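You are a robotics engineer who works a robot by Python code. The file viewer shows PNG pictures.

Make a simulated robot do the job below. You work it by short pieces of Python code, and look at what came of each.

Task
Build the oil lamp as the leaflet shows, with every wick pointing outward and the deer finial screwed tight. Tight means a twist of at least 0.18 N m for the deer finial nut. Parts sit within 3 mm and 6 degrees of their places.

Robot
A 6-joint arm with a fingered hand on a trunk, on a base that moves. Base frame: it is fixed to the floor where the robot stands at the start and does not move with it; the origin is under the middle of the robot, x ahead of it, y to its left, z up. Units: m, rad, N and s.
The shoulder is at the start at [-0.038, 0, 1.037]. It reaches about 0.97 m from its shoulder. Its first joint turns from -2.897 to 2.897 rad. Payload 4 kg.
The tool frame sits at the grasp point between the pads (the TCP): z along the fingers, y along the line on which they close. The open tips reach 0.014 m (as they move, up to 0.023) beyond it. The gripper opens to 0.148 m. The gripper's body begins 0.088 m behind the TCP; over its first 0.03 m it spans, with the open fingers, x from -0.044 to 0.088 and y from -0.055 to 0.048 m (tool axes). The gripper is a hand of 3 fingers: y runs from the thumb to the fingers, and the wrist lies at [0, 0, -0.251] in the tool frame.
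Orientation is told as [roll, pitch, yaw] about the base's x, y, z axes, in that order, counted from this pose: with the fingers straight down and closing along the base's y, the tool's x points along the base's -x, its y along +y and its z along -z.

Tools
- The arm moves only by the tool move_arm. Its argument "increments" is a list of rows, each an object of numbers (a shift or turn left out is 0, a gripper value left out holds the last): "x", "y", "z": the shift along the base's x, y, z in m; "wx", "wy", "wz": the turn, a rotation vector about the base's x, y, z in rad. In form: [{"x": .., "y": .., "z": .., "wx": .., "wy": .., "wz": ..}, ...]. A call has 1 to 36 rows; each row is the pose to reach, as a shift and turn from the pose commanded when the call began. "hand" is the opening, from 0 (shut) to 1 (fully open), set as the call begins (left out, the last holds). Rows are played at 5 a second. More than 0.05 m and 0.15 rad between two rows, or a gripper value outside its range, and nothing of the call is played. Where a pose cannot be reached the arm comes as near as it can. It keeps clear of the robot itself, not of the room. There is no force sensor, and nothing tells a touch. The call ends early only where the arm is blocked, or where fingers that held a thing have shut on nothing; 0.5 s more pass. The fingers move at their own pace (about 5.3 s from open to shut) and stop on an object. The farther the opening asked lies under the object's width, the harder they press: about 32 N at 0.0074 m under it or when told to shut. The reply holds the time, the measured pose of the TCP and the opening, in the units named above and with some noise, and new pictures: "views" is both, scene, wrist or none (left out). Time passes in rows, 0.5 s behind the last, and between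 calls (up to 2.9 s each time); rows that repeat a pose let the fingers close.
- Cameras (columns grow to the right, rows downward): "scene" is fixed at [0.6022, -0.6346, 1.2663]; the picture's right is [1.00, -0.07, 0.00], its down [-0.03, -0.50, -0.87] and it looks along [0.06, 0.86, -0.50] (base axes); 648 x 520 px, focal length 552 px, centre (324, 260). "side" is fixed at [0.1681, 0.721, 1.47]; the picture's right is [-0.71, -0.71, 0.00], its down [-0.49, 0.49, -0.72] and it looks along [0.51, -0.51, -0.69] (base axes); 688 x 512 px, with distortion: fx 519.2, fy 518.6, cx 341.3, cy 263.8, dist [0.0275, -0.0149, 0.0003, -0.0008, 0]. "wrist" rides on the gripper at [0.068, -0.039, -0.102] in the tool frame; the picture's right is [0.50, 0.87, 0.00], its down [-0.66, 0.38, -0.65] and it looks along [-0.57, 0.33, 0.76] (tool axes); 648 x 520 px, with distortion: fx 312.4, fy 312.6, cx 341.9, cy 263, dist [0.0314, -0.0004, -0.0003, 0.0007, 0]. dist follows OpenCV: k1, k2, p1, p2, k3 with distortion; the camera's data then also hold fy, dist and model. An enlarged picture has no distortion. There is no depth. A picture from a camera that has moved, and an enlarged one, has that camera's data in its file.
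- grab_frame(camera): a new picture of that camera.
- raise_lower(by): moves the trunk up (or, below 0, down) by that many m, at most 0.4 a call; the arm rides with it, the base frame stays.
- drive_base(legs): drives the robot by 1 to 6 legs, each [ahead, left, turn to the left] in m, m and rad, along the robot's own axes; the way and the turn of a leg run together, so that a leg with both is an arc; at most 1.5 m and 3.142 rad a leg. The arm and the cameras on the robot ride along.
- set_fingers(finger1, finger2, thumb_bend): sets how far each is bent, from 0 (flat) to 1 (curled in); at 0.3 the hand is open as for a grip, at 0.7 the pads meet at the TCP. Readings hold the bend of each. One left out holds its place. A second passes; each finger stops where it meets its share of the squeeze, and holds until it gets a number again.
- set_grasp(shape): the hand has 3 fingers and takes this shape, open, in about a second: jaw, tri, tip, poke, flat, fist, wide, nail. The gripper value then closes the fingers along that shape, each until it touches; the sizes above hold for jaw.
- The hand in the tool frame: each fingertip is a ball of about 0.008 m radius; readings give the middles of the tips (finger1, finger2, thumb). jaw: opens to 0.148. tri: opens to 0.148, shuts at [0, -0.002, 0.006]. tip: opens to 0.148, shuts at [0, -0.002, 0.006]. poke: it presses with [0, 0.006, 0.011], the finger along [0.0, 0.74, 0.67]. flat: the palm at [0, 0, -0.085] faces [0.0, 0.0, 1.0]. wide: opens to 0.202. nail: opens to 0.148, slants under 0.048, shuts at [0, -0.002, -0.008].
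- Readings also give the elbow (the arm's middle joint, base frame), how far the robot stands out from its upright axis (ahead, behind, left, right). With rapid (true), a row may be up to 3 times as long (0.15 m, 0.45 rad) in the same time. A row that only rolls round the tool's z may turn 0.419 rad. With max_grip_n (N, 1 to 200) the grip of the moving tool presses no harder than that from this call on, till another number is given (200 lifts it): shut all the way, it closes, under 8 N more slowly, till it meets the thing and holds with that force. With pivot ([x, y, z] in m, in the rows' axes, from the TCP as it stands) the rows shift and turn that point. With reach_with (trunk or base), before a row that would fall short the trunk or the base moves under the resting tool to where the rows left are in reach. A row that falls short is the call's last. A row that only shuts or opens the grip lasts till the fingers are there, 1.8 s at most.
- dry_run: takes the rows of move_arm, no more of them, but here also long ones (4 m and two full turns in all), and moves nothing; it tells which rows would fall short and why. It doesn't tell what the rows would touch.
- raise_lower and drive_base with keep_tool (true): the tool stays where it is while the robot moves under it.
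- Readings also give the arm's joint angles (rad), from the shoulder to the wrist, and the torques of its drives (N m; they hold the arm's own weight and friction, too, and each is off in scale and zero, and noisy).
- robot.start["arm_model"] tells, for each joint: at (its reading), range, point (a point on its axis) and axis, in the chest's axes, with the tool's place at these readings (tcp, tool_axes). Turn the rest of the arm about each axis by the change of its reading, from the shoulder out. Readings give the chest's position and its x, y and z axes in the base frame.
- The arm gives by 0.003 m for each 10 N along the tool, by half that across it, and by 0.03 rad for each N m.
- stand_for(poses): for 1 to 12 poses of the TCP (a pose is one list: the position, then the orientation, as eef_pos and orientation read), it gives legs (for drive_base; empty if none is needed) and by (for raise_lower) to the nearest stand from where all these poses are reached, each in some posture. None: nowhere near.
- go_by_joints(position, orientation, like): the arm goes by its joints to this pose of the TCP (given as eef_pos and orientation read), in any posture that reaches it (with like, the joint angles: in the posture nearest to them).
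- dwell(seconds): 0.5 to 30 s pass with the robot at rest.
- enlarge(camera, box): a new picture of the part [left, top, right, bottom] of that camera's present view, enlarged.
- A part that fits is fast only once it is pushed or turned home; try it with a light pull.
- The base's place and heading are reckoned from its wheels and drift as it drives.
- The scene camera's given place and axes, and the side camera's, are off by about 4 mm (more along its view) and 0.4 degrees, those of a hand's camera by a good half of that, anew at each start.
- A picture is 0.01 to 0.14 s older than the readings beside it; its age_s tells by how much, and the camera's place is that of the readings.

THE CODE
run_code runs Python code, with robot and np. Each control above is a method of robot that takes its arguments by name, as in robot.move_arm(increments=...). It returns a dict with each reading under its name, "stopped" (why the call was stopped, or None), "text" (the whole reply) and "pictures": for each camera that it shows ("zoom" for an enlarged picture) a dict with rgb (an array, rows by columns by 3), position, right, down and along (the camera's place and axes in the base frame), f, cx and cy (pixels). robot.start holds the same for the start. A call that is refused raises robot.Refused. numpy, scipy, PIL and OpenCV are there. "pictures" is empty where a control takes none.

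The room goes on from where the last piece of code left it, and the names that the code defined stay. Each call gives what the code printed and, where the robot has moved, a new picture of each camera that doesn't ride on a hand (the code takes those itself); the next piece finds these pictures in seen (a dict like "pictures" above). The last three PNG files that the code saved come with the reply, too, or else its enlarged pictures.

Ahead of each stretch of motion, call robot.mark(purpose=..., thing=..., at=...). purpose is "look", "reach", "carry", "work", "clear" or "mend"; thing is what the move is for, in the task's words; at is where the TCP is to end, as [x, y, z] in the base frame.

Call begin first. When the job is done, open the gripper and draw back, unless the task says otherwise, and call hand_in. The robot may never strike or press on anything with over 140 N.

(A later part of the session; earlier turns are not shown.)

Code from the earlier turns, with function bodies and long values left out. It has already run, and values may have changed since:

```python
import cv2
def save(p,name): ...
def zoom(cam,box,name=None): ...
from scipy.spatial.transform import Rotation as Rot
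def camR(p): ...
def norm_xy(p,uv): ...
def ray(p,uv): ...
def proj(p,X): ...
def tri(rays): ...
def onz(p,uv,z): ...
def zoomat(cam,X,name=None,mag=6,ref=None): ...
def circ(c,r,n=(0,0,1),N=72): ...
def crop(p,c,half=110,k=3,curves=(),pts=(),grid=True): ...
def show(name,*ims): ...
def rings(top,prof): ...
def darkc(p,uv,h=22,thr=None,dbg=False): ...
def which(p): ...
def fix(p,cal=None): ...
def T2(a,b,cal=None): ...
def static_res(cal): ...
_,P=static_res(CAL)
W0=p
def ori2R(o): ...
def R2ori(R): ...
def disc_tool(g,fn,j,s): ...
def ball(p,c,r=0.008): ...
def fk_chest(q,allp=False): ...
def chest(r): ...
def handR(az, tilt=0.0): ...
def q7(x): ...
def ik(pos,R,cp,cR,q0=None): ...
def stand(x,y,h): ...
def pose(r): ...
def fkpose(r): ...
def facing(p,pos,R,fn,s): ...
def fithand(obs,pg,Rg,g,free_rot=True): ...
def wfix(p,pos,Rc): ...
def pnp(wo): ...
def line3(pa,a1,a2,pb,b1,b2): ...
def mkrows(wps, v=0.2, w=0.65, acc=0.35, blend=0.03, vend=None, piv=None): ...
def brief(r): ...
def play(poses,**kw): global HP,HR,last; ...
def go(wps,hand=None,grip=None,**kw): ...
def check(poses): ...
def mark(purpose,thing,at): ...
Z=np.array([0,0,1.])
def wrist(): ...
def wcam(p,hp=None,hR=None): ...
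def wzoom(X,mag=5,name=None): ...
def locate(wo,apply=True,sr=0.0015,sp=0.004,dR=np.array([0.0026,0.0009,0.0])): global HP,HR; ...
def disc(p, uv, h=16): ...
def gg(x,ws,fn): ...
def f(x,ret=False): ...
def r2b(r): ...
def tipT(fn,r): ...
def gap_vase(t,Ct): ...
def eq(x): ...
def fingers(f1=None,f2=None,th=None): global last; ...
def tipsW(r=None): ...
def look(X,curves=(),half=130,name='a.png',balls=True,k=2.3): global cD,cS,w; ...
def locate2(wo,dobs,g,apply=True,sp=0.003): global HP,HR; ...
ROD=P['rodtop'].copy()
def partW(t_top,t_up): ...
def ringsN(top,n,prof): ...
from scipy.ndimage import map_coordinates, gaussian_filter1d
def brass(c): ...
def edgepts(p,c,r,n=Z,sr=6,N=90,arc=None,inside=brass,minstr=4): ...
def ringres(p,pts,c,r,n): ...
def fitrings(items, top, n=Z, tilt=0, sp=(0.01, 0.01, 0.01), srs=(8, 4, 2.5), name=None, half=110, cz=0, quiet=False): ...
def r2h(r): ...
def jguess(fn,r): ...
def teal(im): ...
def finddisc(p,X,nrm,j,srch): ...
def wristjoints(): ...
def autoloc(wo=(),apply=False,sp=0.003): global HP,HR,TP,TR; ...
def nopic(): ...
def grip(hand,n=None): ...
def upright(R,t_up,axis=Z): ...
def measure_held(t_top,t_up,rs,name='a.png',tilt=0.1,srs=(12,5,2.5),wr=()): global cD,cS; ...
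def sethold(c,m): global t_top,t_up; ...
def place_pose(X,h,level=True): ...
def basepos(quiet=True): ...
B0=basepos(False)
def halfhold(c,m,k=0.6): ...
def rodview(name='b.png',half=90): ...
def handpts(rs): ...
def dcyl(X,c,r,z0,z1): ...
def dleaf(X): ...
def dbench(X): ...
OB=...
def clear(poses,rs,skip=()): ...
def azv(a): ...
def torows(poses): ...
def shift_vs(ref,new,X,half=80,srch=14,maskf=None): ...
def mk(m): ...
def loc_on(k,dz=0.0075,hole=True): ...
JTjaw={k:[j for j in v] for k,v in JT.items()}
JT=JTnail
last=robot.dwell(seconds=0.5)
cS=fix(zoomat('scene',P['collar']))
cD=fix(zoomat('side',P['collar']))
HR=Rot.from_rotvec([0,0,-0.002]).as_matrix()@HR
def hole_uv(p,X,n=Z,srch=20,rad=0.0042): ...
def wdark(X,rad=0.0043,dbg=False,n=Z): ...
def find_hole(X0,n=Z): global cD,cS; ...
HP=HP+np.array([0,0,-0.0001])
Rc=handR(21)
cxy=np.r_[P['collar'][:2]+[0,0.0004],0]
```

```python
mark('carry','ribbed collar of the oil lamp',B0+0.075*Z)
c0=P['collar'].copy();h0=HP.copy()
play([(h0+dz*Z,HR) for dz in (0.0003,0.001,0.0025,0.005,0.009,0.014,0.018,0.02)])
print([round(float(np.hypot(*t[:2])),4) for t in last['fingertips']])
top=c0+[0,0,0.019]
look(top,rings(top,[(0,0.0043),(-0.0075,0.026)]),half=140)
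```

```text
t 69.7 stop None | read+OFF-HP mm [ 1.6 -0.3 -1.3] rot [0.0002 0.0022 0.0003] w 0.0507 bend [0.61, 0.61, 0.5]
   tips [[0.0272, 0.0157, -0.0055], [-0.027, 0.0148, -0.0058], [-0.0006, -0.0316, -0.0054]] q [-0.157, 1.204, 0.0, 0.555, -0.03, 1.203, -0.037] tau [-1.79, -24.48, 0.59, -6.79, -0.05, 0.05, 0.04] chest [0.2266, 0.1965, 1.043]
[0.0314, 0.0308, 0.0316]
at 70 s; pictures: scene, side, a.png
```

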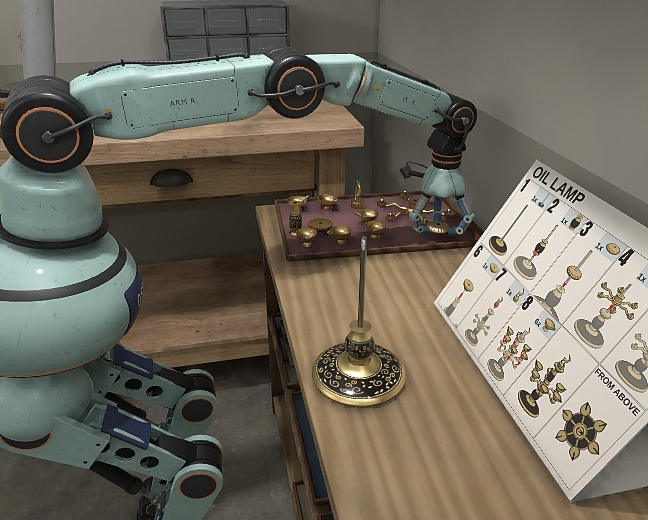

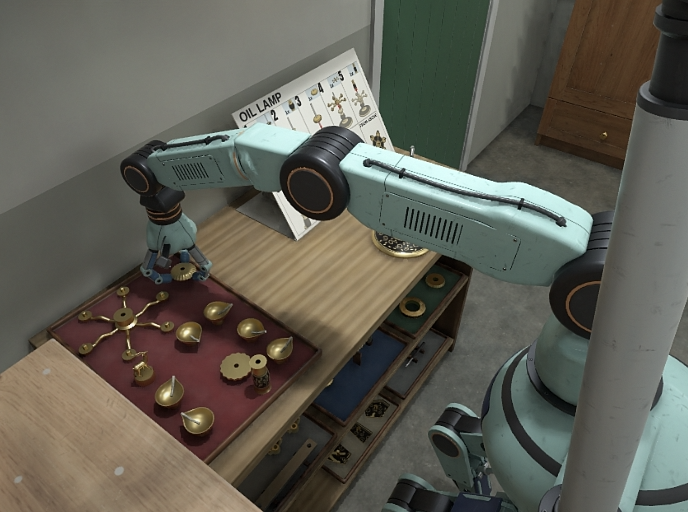

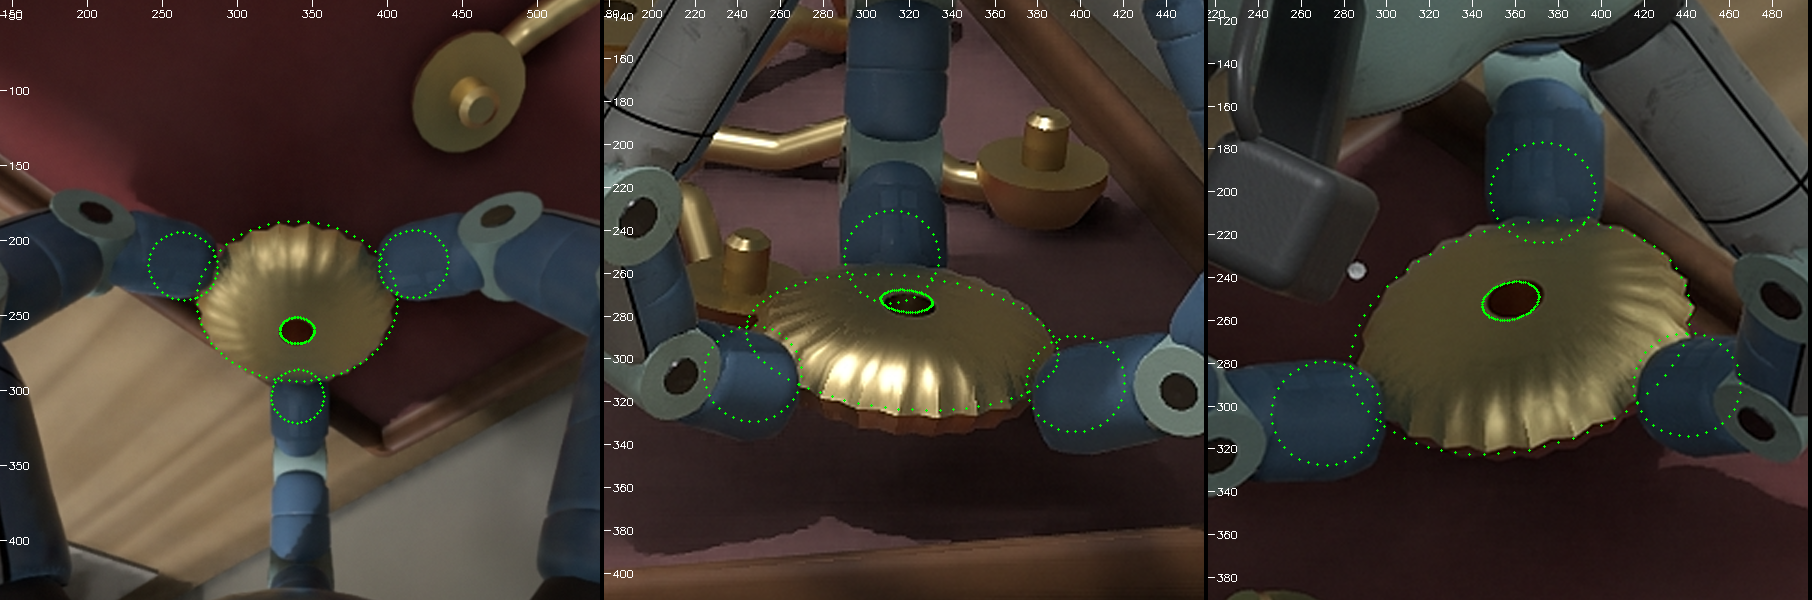

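```python
c=find_hole(c0+0.018*Z);autoloc();HP=TP.copy();sethold(c,Z);print(t_top)
Rl=handR(42);HC=0.015
ph=ROD+(0.007+HC)*Z-Rl@t_top
ps=mkrows([(HP+[-0.012,-0.012,0.08],HR),(ph+[0.04,0.08,0.03],Rl),(ph+0.022*Z,Rl),(ph,Rl)],v=0.17,blend=0.06,vend=0.12,acc=0.18);check(ps);clear(ps,0.031)
play(ps);OFF=np.array([-0.0075,-0.004,0.0007])
print([round(float(np.hypot(*t[:2])),4) for t in last['fingertips']])
c=find_hole(partW(t_top,t_up)[0]);autoloc();print('in hand',TR.T@(c-TP),'top-rod',(c-ROD)*1000)
look(c,rings(c,[(0,0.0043),(-0.0075,0.026)]),half=190)
```

```text
hole [0.9199 0.4222 0.7433] err mm 0.0 scores [0.49, 0.7]
autoloc dp [ 0.22 -0.58 -0.8 ] +- [0.11 0.11 0.12] drot [ 0.0005  0.0023 -0.0006] ['cf20', 'cf21', 'cth0', 'cth1', 'if10', 'if11', 'ith0', 'ith1'] maxres 1.2 | true-read [-9.7 -5.3  3.2]
[-0.     -0.0009 -0.0127]
24 rows; qmin [-0.1574  0.2372  0.5809 -0.0309  0.954  -1.2504  0.    ] qmax [ 0.6186  1.1867  1.7735  0.1302  1.1922 -0.0339  0.    ]
clear mm {'rod': (17, 23, 30)}
t 74.8 stop None | read+OFF-HP mm [0.2 0.5 3.7] rot [-0.0002 -0.0042  0.0008] w 0.0508 bend [0.61, 0.61, 0.5]
   tips [[0.0266, 0.0152, -0.0065], [-0.0272, 0.0164, -0.0058], [-0.0006, -0.0316, -0.0054]] q [0.62, 0.262, 0.0, 1.77, 0.131, 0.96, -1.255] tau [0.67, -14.65, 0.56, -6.19, -0.17, -0.09, 0.07] chest [0.2266, 0.1964, 1.043]
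[0.0306, 0.0318, 0.0316]
hole [0.6971 0.0032 0.9598] err mm 0.06 scores [0.05, 0.54]
autoloc dp [0.25 1.93 2.61] +- [0.1  0.16 0.1 ] drot [-0.0001 -0.0039  0.001 ] ['cf21', 'cth0', 'cth1', 'if10', 'if11', 'if20', 'if21', 'ith0', 'ith1'] maxres 2.0 | true-read [-8.3 -3.5  1.6]
in hand [-0.0001 -0.0008 -0.012 ] top-rod [ 0.3162  1.9538 23.9643]
at 75 s; pictures: scene, side, a.png
```

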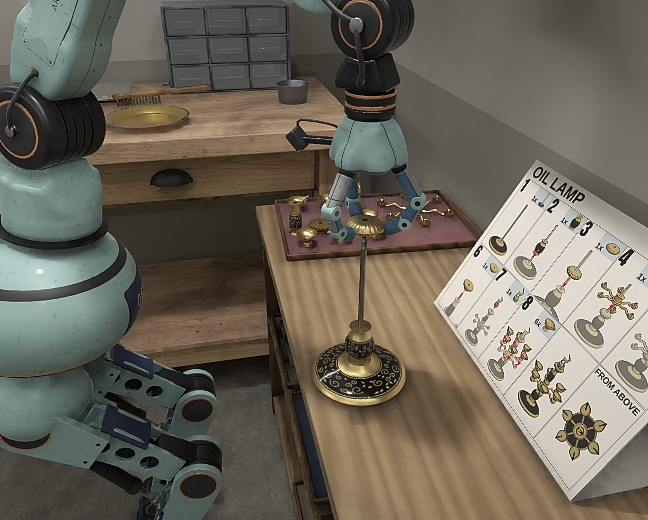

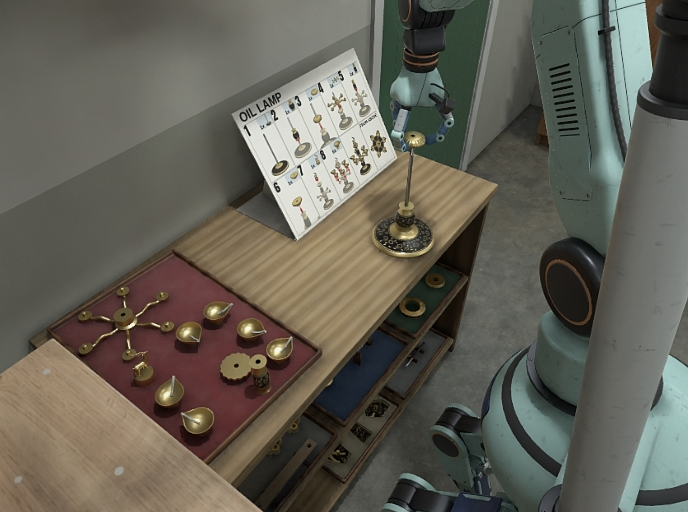

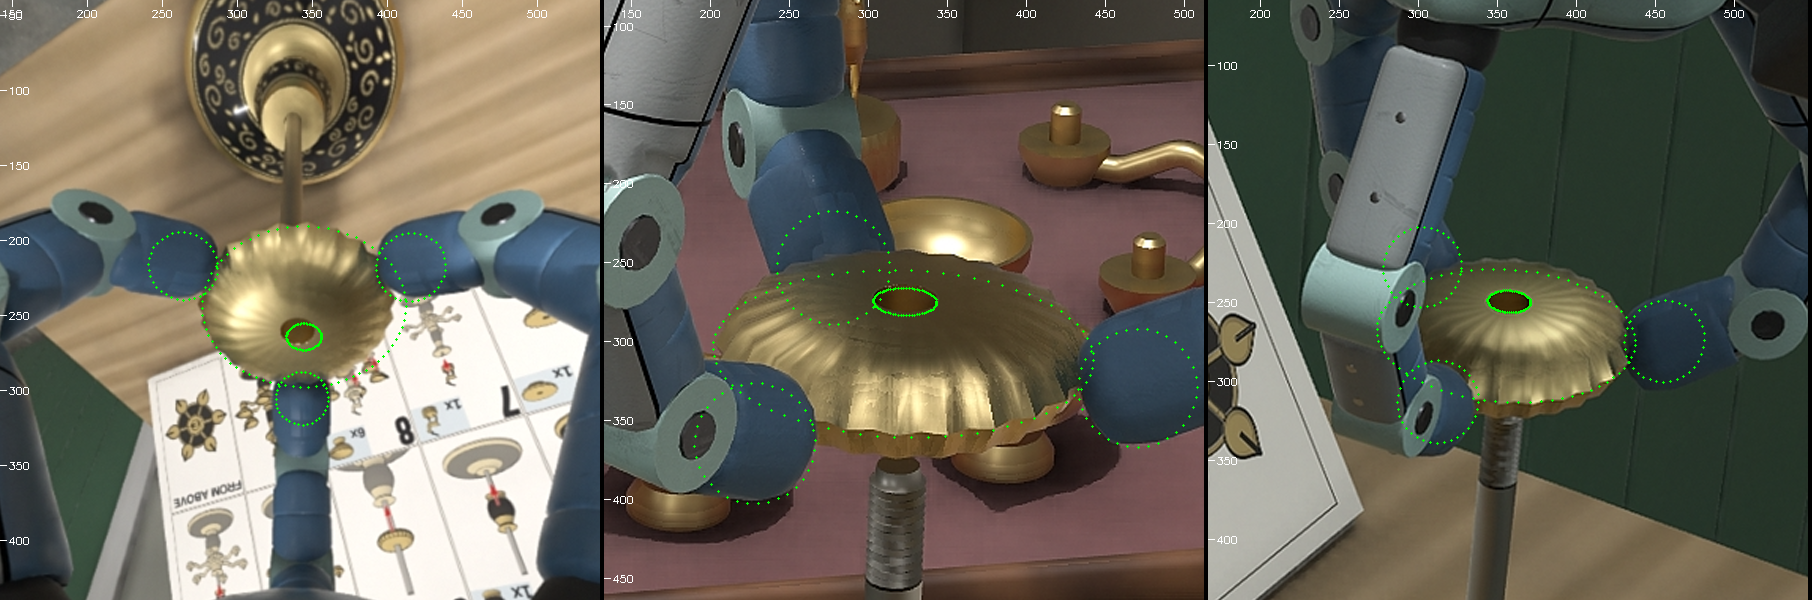

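```python
wz=wcam(zoom('wrist',[250,165,440,317]),TP,TR)
uvw,sc=hole_uv(wz,c,srch=14);print(sc,uvw-proj(wz,c)[0])
uvd,_=hole_uv(cD,c);print(tri([ray(wz,uvw),ray(cD,uvd)]))
c2,m2=fitrings([(wz,-0.0073,0.0253,None),(cS,-0.0073,0.0253,(0.1,1)),(cD,-0.0073,0.0253,(0.1,1))],c,Z,tilt=0.1,sp=(2e-4,2e-4,2e-4),name='a.png',srs=(6,5,4))
```

```text
0.14493866 [-4.1304  3.1739]
(array([0.6978, 0.0024, 0.9591]), [6.394142650837588e-05, 6.394142650841404e-05])
fit [0.6974 0.0032 0.9595] d mm [ 0.3547  0.0021 -0.2906] axis [-0.0311  0.0134  0.9994] inl [(21, 52), (13, 25), (17, 24)]
at 75 s; pictures: a.png
```

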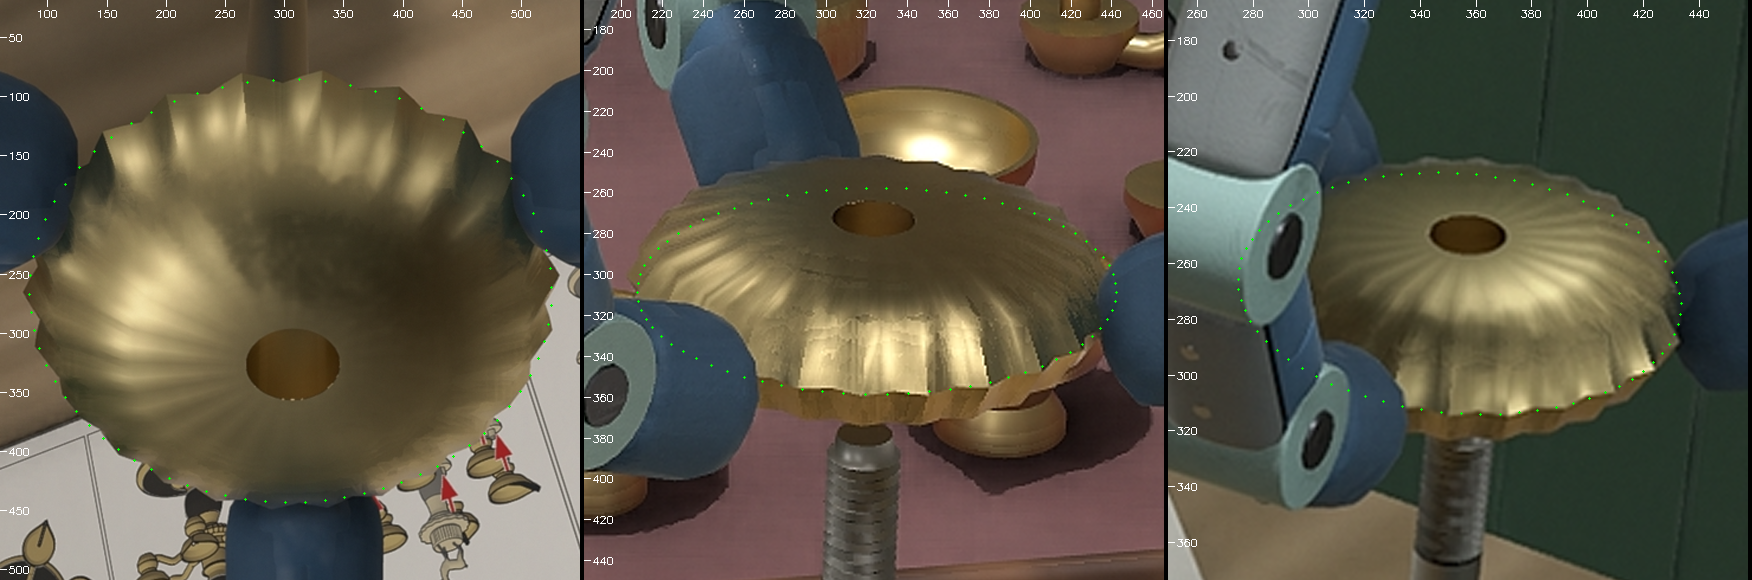

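```python
c,e=tri([ray(cS,(323.2,272.8)),ray(cD,(359.2,249.5)),ray(wz,(308,328))]);print(c,e)
def collar_fit(c,n=Z,name='a.png',srs=(8,4,2.5)):
    global cS,cD
    cS=fix(zoomat('scene',c));cD=fix(zoomat('side',c));wz=wcam(zoom('wrist',[250,165,440,317]),TP,TR)
    c,_=fitrings([(p,0,0.0043,None) for p in (cS,cD,wz)],c,n,srs=srs)
    return fitrings([(wz,-0.0073,0.0253,None),(cS,-0.0073,0.0253,(0.1,1)),(cD,-0.0073,0.0253,(0.1,1))]+[(p,0,0.0043,None) for p in (cS,cD,wz)],c,n,tilt=0.1,name=name,srs=(5,4,4))
c,m=collar_fit(c,m2)
HP=TP.copy();OFF=np.array([-0.008,-0.0037,0.0012]);sethold(c,m)
go([place_pose(ROD+0.002*Z,HC)],v=0.03,acc=0.06)
autoloc()
c,m=collar_fit(TP+TR@t_top,TR@t_up);print('bottom-rod mm',(c-HC*m-ROD)*1000,'in hand',TR.T@(c-TP))
```

```text
[0.6968 0.0033 0.9601] [0.00022684988811909234, 0.0004952989299184786, 0.0003393796324181149]
fit [0.697  0.0035 0.96  ] d mm [ 0.2048  0.1634 -0.1072] axis [-0.0311  0.0134  0.9994] inl [(84, 90), (87, 90), (85, 90)]
fit [0.697  0.0035 0.96  ] d mm [ 0.0156 -0.0046 -0.0213] axis [-0.0293  0.0118  0.9995] inl [(17, 53), (3, 22), (12, 24), (84, 90), (79, 90), (86, 90)]
t 75.9 stop None | read+OFF-HP mm [-0.5 -2.1 -0.8] rot [-0.0019 -0.0015  0.003 ] w 0.0508 bend [0.61, 0.61, 0.5]
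   tips [[0.0266, 0.0152, -0.0065], [-0.0272, 0.0164, -0.0058], [-0.0006, -0.0316, -0.0054]] q [0.623, 0.29, 0.0, 1.749, 0.126, 0.986, -1.257] tau [0.87, -14.82, 0.54, -5.86, -0.07, -0.02, 0.0] chest [0.2266, 0.1964, 1.043]
autoloc dp [-0.7  -1.17 -0.33] +- [0.1  0.16 0.11] drot [-0.001  -0.0015  0.0024] ['cf21', 'cth0', 'cth1', 'if10', 'if11', 'if20', 'ith0', 'ith1'] maxres 2.0 | true-read [-8.2 -2.7  1.7]
fit [0.6961 0.     0.9525] d mm [ 0.0427 -0.035  -0.0245] axis [-0.0015  0.001   1.    ] inl [(87, 90), (90, 90), (86, 90)]
fit [0.6961 0.     0.9524] d mm [ 0.0077 -0.0143 -0.0103] axis [0.0173 0.003  0.9998] inl [(17, 50), (1, 22), (14, 24), (90, 90), (90, 90), (85, 90)]
bottom-rod mm [-0.9259 -1.2523  1.6362] in hand [ 0.0001 -0.0006 -0.0122]
at 76 s; pictures: scene, side, a.png
```

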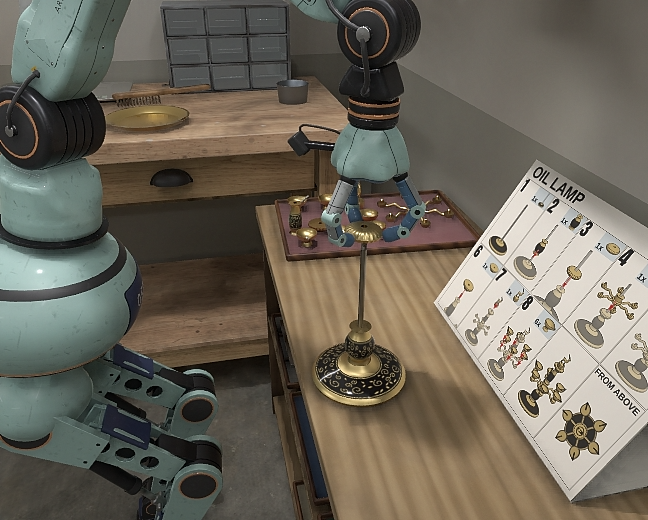

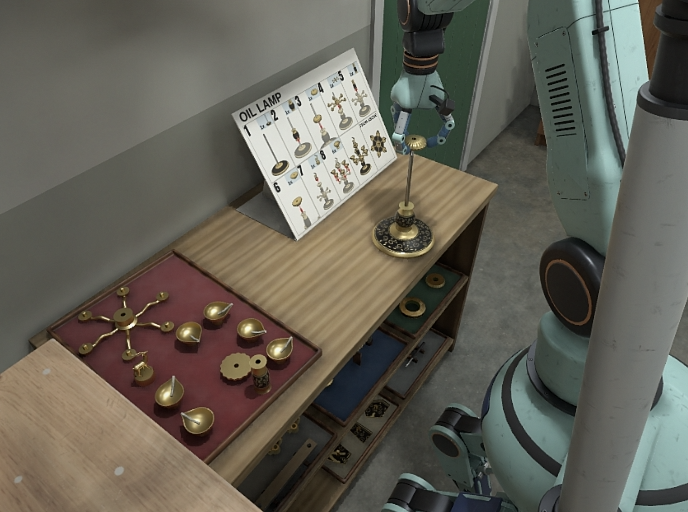

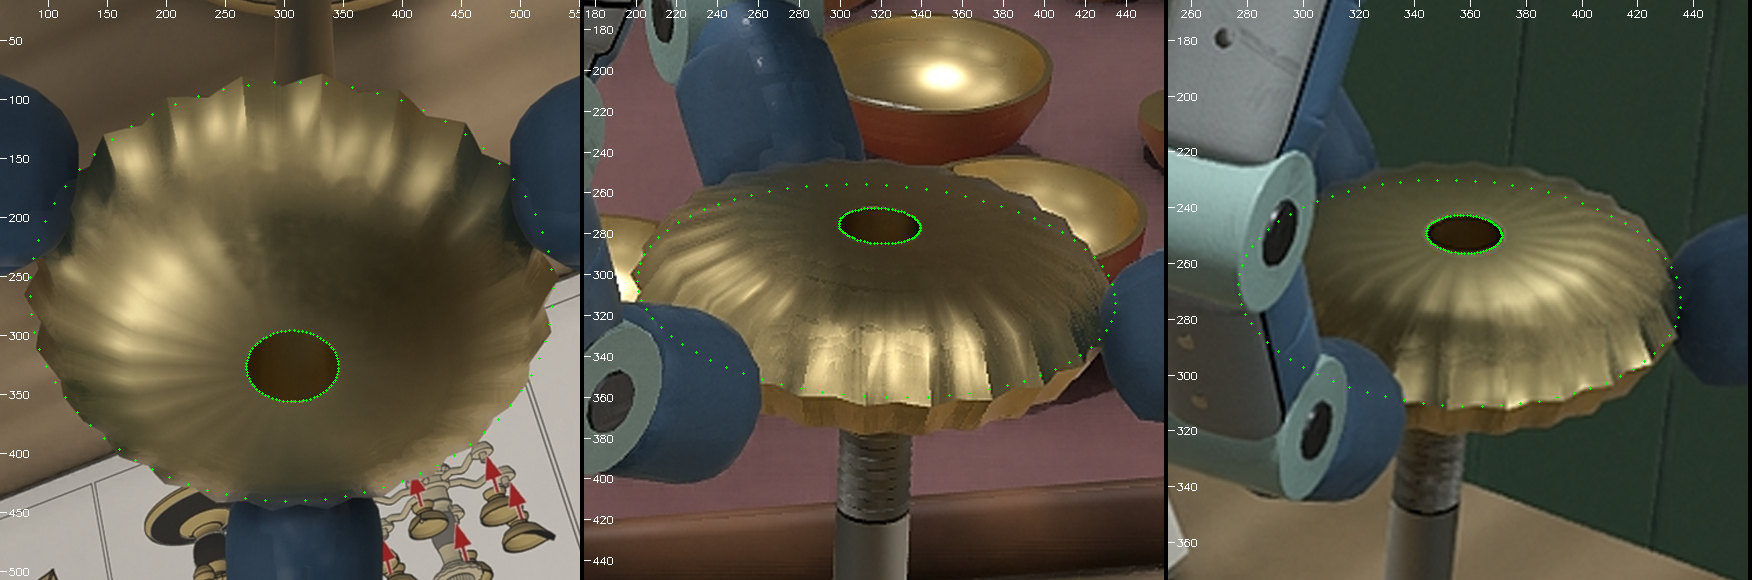

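```python
go([(HP+np.array([0.0006,0.001,-0.0007]),None)],v=0.01,acc=0.02)
autoloc()
c,m=collar_fit(TP+TR@t_top,TR@t_up,name=None);print('top-rod mm',(c-ROD)*1000,'in hand',TR.T@(c-TP));nopic()
```

```text
t 76.6 stop None | read+OFF-HP mm [-1.7 -0.8 -0.9] rot [-0.0019 -0.0015  0.003 ] w 0.0511 bend [0.61, 0.61, 0.5]
   tips [[0.0271, 0.0164, -0.0058], [-0.0272, 0.0164, -0.0058], [-0.0006, -0.0316, -0.0054]] q [0.621, 0.29, 0.0, 1.751, 0.126, 0.983, -1.253] tau [0.64, -15.11, 0.61, -6.3, -0.12, 0.06, 0.03] chest [0.2266, 0.1965, 1.043]
autoloc dp [-1.16 -0.93 -0.35] +- [0.1  0.14 0.09] drot [-0.0017 -0.0017  0.0021] ['cf20', 'cf21', 'cth0', 'cth1', 'if10', 'if11', 'if20', 'if21', 'ith0', 'ith1'] maxres 1.7 | true-read [-7.5 -3.8  1.8]
fit [0.6962 0.0013 0.9518] d mm [0.0182 0.0312 0.0322] axis [-0.0017  0.0017  1.    ] inl [(86, 90), (90, 90), (84, 90)]
fit [0.6962 0.0013 0.9518] d mm [ 0.0182 -0.0229 -0.026 ] axis [ 0.0115 -0.0047  0.9999] inl [(17, 49), (4, 25), (13, 24), (88, 90), (90, 90), (82, 90)]
top-rod mm [-0.5434  0.1011 15.9528] in hand [ 0.0002 -0.0006 -0.0123]
at 77 s; pictures: scene, side, a.png
```

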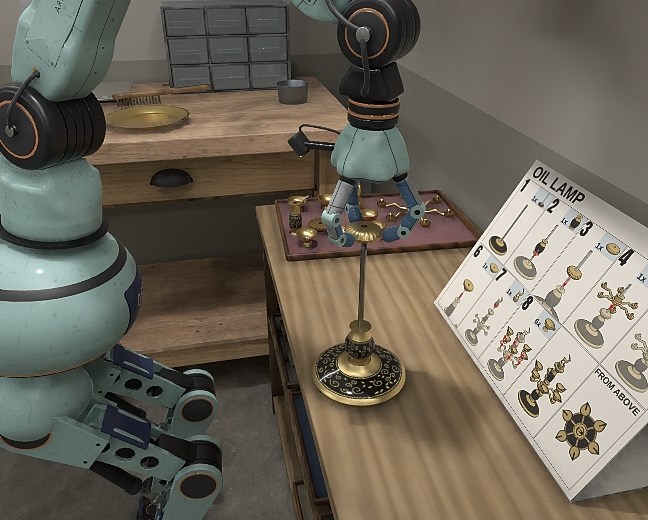

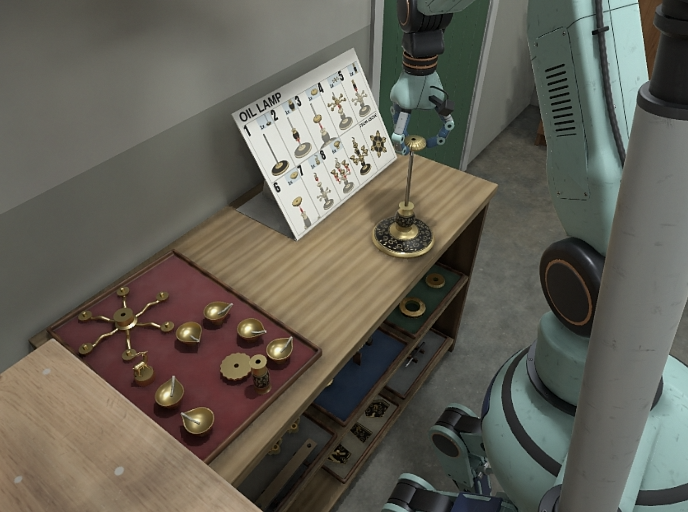

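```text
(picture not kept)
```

```python
HP=TP.copy();sethold(c,Z);a=HP+np.array([0.0004,0,0])
play([(a-dz*Z,HR) for dz in (0.0007,0.0016,0.0028,0.0045,0.007,0.010)])
autoloc()
c,m=collar_fit(TP+TR@t_top,TR@t_up);print('top-rod mm',(c-ROD)*1000,'in hand',TR.T@(c-TP))
```

```text
t 78.1 stop None | read+OFF-HP mm [ 0.4 -0.  -1.9] rot [-0.0019 -0.0015  0.003 ] w 0.0511 bend [0.61, 0.61, 0.5]
   tips [[0.0271, 0.0164, -0.0058], [-0.0272, 0.0164, -0.0058], [-0.0006, -0.0316, -0.0054]] q [0.618, 0.305, 0.0, 1.763, 0.127, 0.956, -1.253] tau [0.61, -15.41, 0.63, -5.89, -0.08, 0.05, 0.05] chest [0.2267, 0.1964, 1.043]
autoloc dp [ 0.12  0.38 -1.07] +- [0.11 0.16 0.1 ] drot [-0.0021 -0.0011  0.0017] ['cf21', 'cth0', 'cth1', 'if10', 'if11', 'if20', 'ith0', 'ith1'] maxres 1.9 | true-read [-8.3 -3.3  2. ]
fit [0.6969 0.0017 0.9408] d mm [ 0.1765 -0.0099  0.0638] axis [-0.0011  0.0021  1.    ] inl [(90, 90), (90, 90), (78, 80)]
fit [0.6969 0.0017 0.9407] d mm [ 0.0283 -0.0155 -0.0223] axis [ 0.0123 -0.0017  0.9999] inl [(21, 48), (5, 25), (13, 24), (90, 90), (87, 90), (79, 80)]
top-rod mm [0.1734 0.4757 4.9248] in hand [ 0.     -0.0005 -0.0123]
at 78 s; pictures: scene, side, a.png
```

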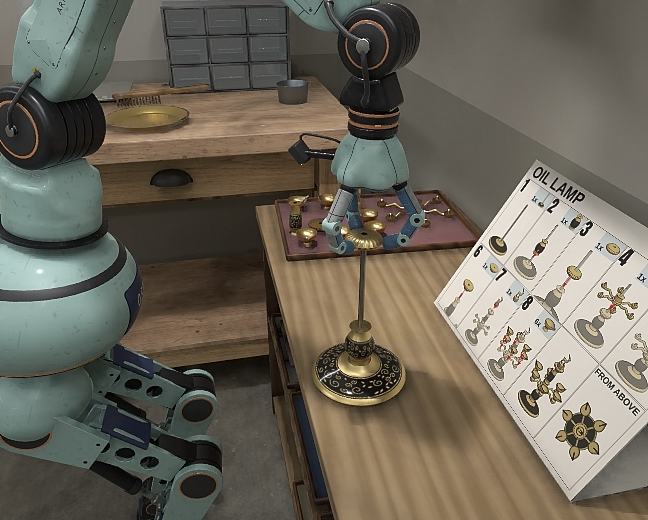

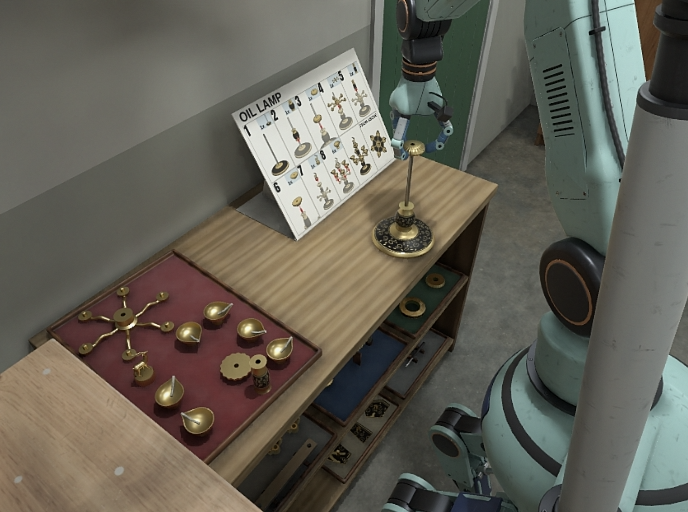

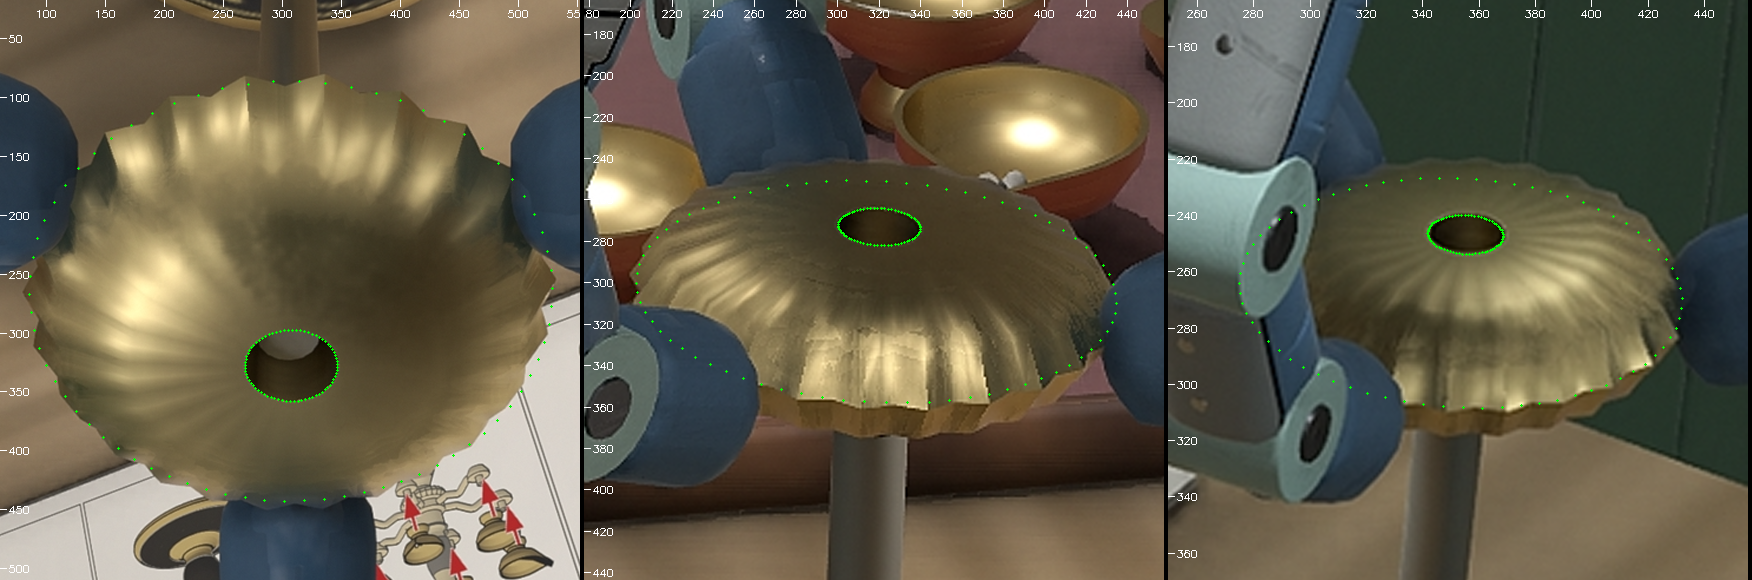

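```python
HP=HP+0.7*(TP-HP);sethold(c,Z);h42=azv(42)
lat=np.cross(Z,h42)
def cpose(th,zf,fwd):
    # f1-f2 line held 16.5 mm ahead of the rod (+fwd), at height zf
    R=handR(42,th);return np.r_[ROD[:2],zf]+(0.0168+fwd)*h42-R@np.array([0,0.0162,-0.0057]),R
print(cpose(0,0.934,0)[0]-HP,Rot.from_matrix(HR@handR(42).T).as_rotvec())
go([cpose(0,0.889,0)],v=0.05,acc=0.1)
ps=[cpose(*a) for a in [(1,0.8875,0),(3,0.885,0),(5.5,0.882,0),(8,0.879,0),(10.5,0.876,0.001),(13,0.873,0.0024),(15,0.8705,0.0035),(16,0.869,0.004)]]
OB['rod']=(ROD,0.004,0.7,0.936);clear(ps,0.030)
try: play(ps,hand=0.047/0.148)
except RuntimeError: pass
autoloc();t=[TP+TR@np.array(x) for x in last['fingertips']];print([(round(float(np.hypot(*(x-ROD)[:2])),4),round(float(x[2]),4)) for x in t])
look(np.r_[ROD[:2],0.86],[circ(ROD,0.003,N=12)],half=220)
```

```text
[ 0.0003 -0.0004 -0.0004] [0.0118 0.0293 0.    ]
t 79.8 stop None | read+OFF-HP mm [-1.2  0.2  1.2] rot [0.0058 0.0025 0.0008] w 0.0506 bend [0.61, 0.61, 0.5]
   tips [[0.0271, 0.0164, -0.0058], [-0.0272, 0.0164, -0.0058], [-0.0006, -0.0316, -0.0054]] q [0.611, 0.36, 0.0, 1.824, 0.148, 0.817, -1.274] tau [1.18, -15.57, 0.67, -5.72, -0.11, -0.13, 0.03] chest [0.2266, 0.1965, 1.043]
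clear mm {'rod': (8, 7, 30), 'vaseL': (43, 7, 30)}
t 81.8 stop None | read+OFF-HP mm [-1.  -0.7  0.5] rot [ 0.0024 -0.0056  0.0008] w 0.0459 bend [0.63, 0.63, 0.5]
   tips [[0.0247, 0.0135, -0.0093], [-0.025, 0.014, -0.0091], [-0.0001, -0.0313, -0.007]] q [0.733, 0.387, 0.0, 1.934, 0.639, 0.703, -1.785] tau [-0.7, -14.84, 0.63, -5.89, 1.03, 0.22, -0.01] chest [0.2262, 0.1962, 1.043]
autoloc dp [-1.05 -1.42 -0.6 ] +- [0.11 0.15 0.12] drot [ 0.0023 -0.0056  0.0004] ['cf20', 'cf21', 'cth0', 'cth1', 'if20', 'if21', 'ith0', 'ith1'] maxres 1.6 | true-read [-8.1 -4.5  0.1]
[(0.0288, 0.8711), (0.0299, 0.8712), (0.0269, 0.8564)]
at 82 s; pictures: scene, side, a.png
```

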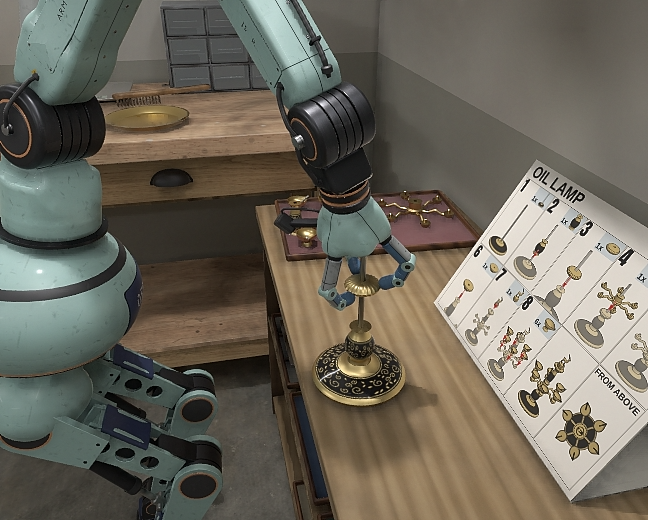

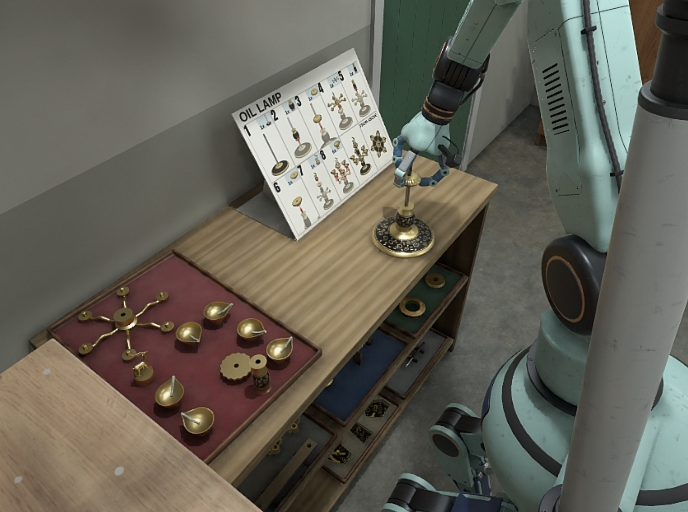

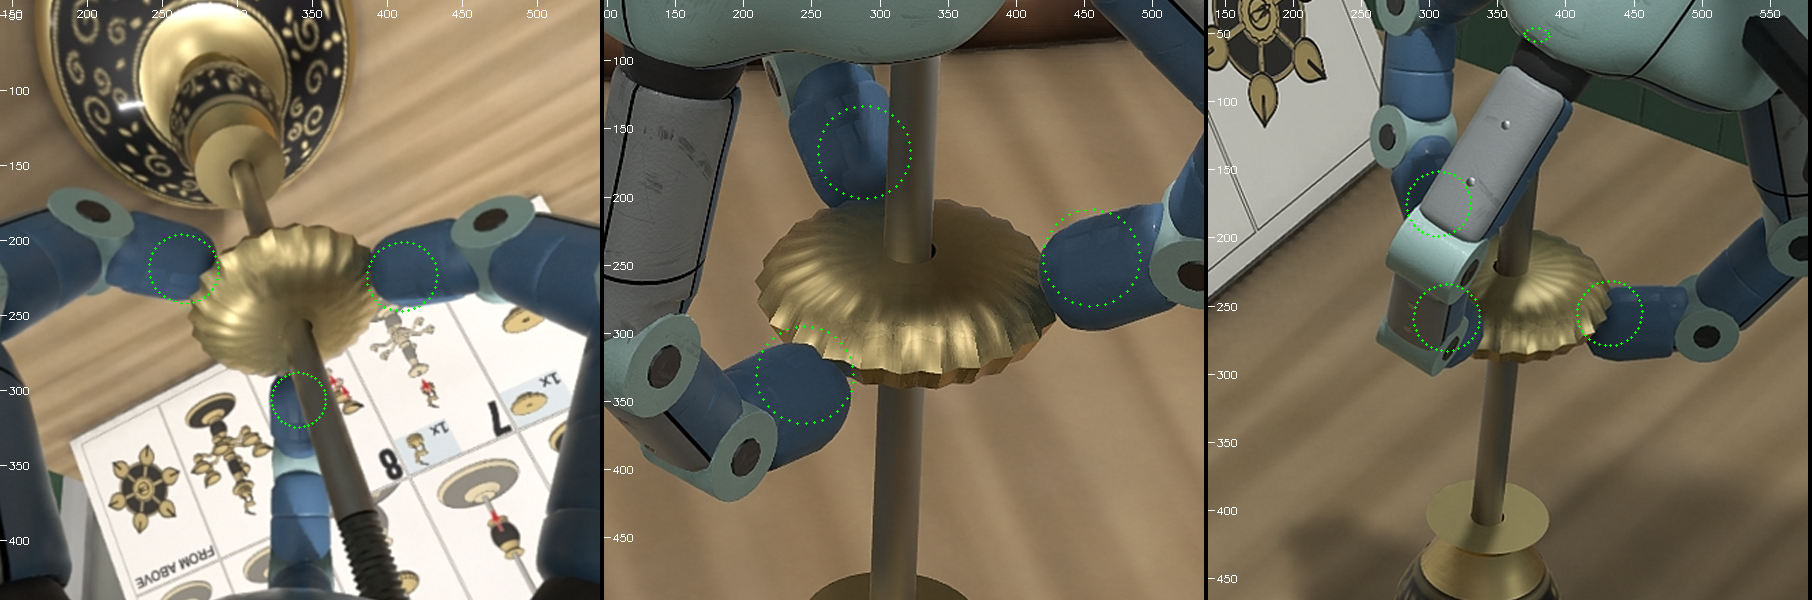

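```python
HP=HP+0.4*(TP-HP)
def tpose(th,z,s):
    R=handR(42,th);return np.r_[ROD[:2],z]-s*h42-R@np.array([0,-0.0287,-0.0085]),R
print(tpose(16,0.859,0.024)[0]-HP)
ps=[tpose(*a) for a in [(17,0.8587,0.024),(19.5,0.858,0.0243),(23,0.856,0.0246),(27,0.8535,0.0248),(31,0.850,0.0248),(34,0.846,0.0248),(35,0.840,0.0248),(35,0.832,0.0248),(35,0.823,0.0248),(35,0.815,0.0248),(35,0.809,0.0248),(35,0.806,0.0248)]]
clear(ps,0.0287);check(ps)
try: play(ps)
except RuntimeError: pass
autoloc();t=[TP+TR@np.array(x) for x in last['fingertips']];print([(round(float(np.hypot(*(x-ROD)[:2])),4),round(float(x[2]),4)) for x in t])
look(np.r_[ROD[:2],0.81],[circ(ROD,0.003,N=12)],half=200);rodview()
```

```text
[-0.0002 -0.     -0.0001]
clear mm {'rod': (4, 6, 30), 'vaseL': (-8, 11, 30)}
12 rows; qmin [ 0.734   0.3853  1.9395  0.658   0.7043 -2.4382  0.    ] qmax [ 0.8785  0.5405  2.0098  1.204   0.8451 -1.8014  0.    ]
t 84.7 stop None | read+OFF-HP mm [-1.2  0.7 -1.7] rot [-0.0035 -0.0006 -0.0032] w 0.0479 bend [0.61, 0.61, 0.5]
   tips [[0.0269, 0.0164, -0.0083], [-0.0274, 0.0153, -0.0075], [0.0004, -0.0309, -0.0067]] q [0.871, 0.543, 0.0, 2.005, 1.203, 0.81, -2.438] tau [0.95, -15.65, 0.83, -4.31, 0.48, 0.66, -0.03] chest [0.2265, 0.1964, 1.043]
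autoloc dp [-0.13 -0.24 -0.89] +- [0.11 0.16 0.14] drot [-0.0036 -0.0001 -0.0034] ['cf20', 'cf21', 'cth0', 'cth1', 'if21', 'ith0', 'ith1'] maxres 2.4 | true-read [-6.9 -4.6  2. ]
[(0.0294, 0.8307), (0.0298, 0.8296), (0.0259, 0.8024)]
at 85 s; pictures: scene, side, a.png, b.png
```

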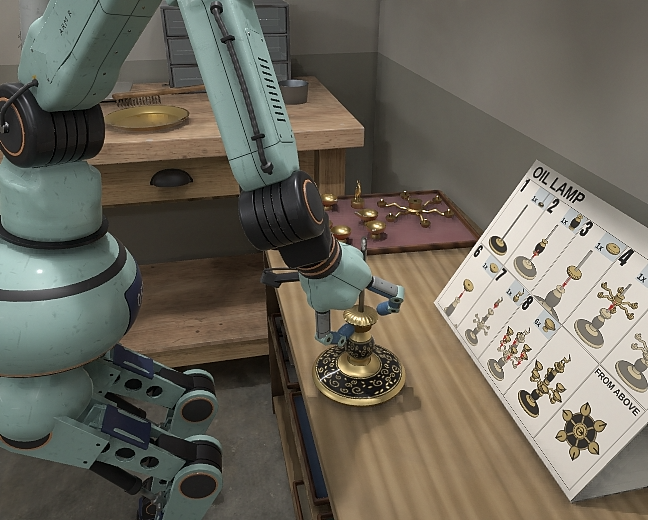

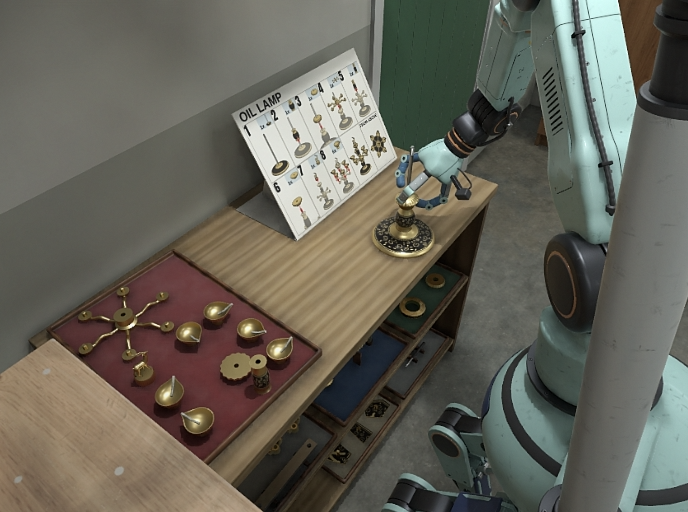

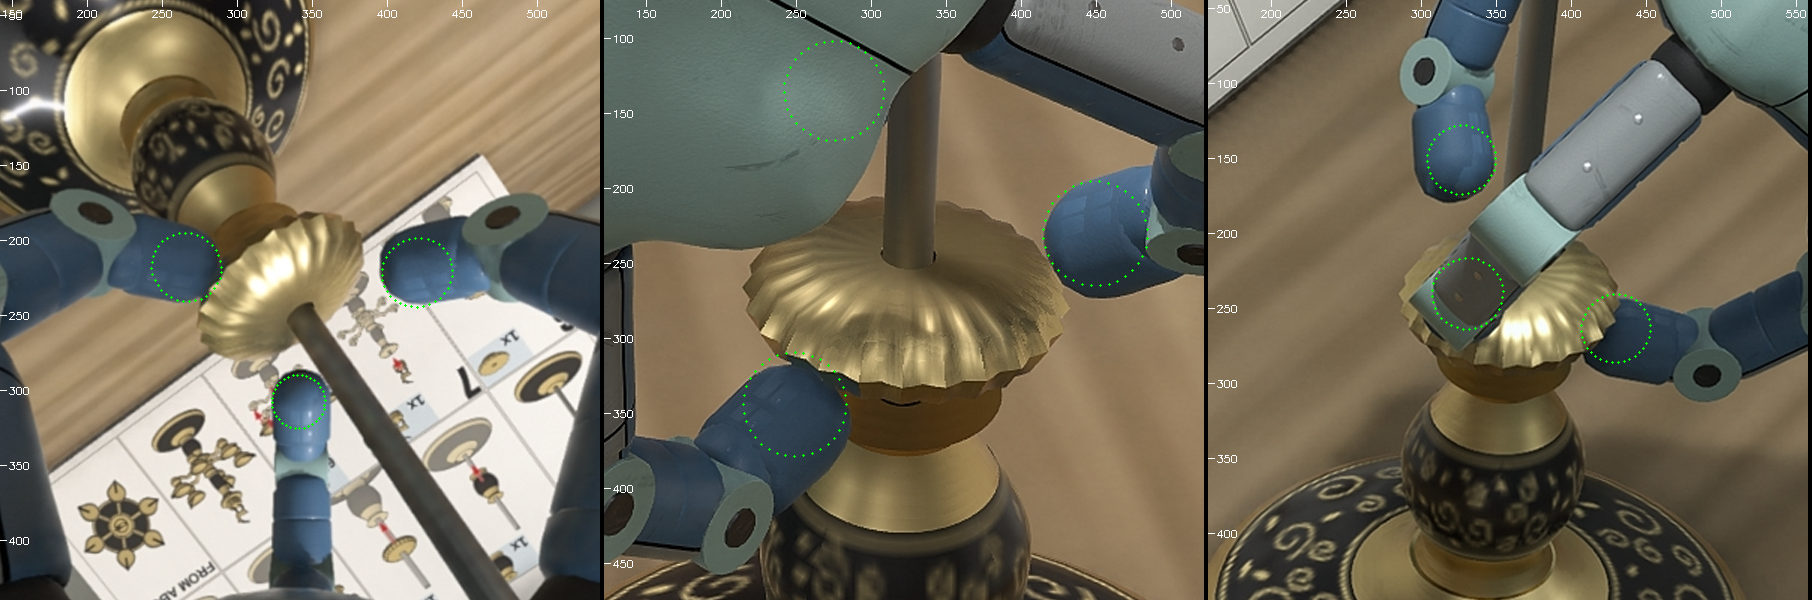

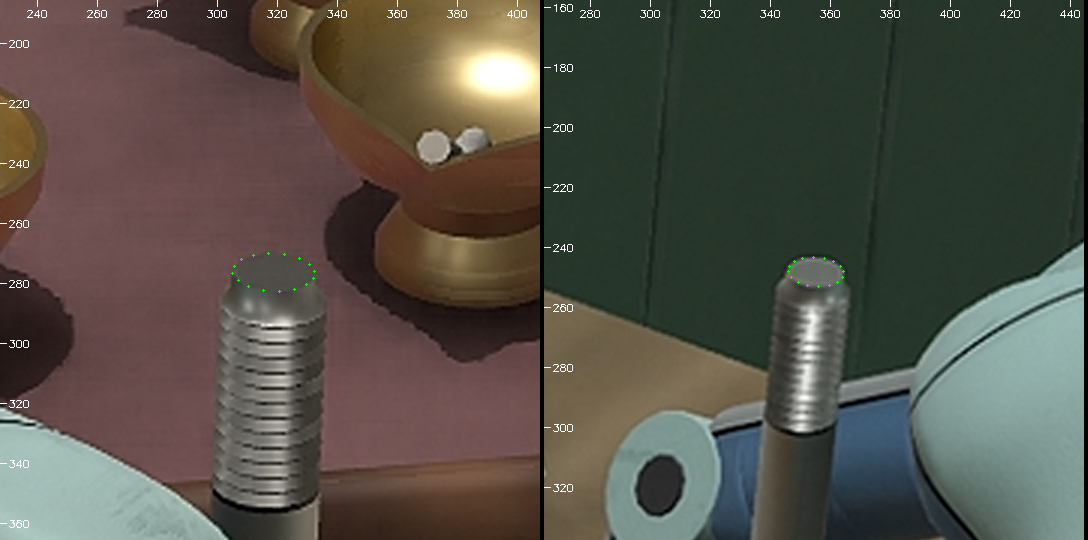

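```python
h0=HP.copy()
play([(h0-dz*Z,HR) for dz in (0.0015,0.004,0.0065,0.0085,0.010,0.0105)])
mark('clear','ribbed collar of the oil lamp',HP-0.035*h42+0.04*Z)
go([(HP-0.022*h42,None),(HP-0.035*h42+0.04*Z,None)],v=0.1,acc=0.12,blend=0.008)
a=fix(zoomat('scene',B0+0.06*Z));b=fix(zoomat('side',B0+0.06*Z));top=np.r_[ROD[:2],0.8077]
show('a.png',*[crop(p,top-0.01*Z,130,2.3,curves=rings(top,[(0,0.0043),(-0.0073,0.0255)])) for p in (a,b)])
JTnail=JT;JT={k:list(v) for k,v in JTjaw.items()}
OB['collarL']=(ROD,0.026,0.793,0.808);clear([(HP,HR)],0.082);clear([(HP,HR)],0.05)
```

```text
t 86.2 stop None | read+OFF-HP mm [ 2.  -0.5 -1.4] rot [-0.002   0.0007  0.0018] w 0.0479 bend [0.61, 0.61, 0.44]
   tips [[0.0269, 0.0164, -0.0083], [-0.0274, 0.0153, -0.0075], [0.0003, -0.0325, -0.006]] q [0.866, 0.567, 0.0, 2.002, 1.222, 0.799, -2.463] tau [1.13, -15.84, 0.91, -4.57, 0.41, 0.77, 0.09] chest [0.2265, 0.1964, 1.043]
t 88.0 stop None | read+OFF-HP mm [-1.1 -1.6  0.4] rot [-0.0034  0.0008 -0.0012] w 0.0479 bend [0.61, 0.61, 0.49]
   tips [[0.0269, 0.0164, -0.0083], [-0.0274, 0.0153, -0.0075], [0.0002, -0.0322, -0.0077]] q [0.96, 0.482, 0.0, 2.018, 1.108, 0.874, -2.407] tau [1.77, -14.56, 0.64, -4.69, 0.24, 0.7, 0.04] chest [0.2265, 0.1965, 1.043]
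clear mm {'rod': (44, 0, 51)}
clear mm {'rod': (31, 0, 0), 'vaseL': (41, 0, 30), 'collarL': (34, 0, 30)}
at 88 s; pictures: scene, side, a.png
```

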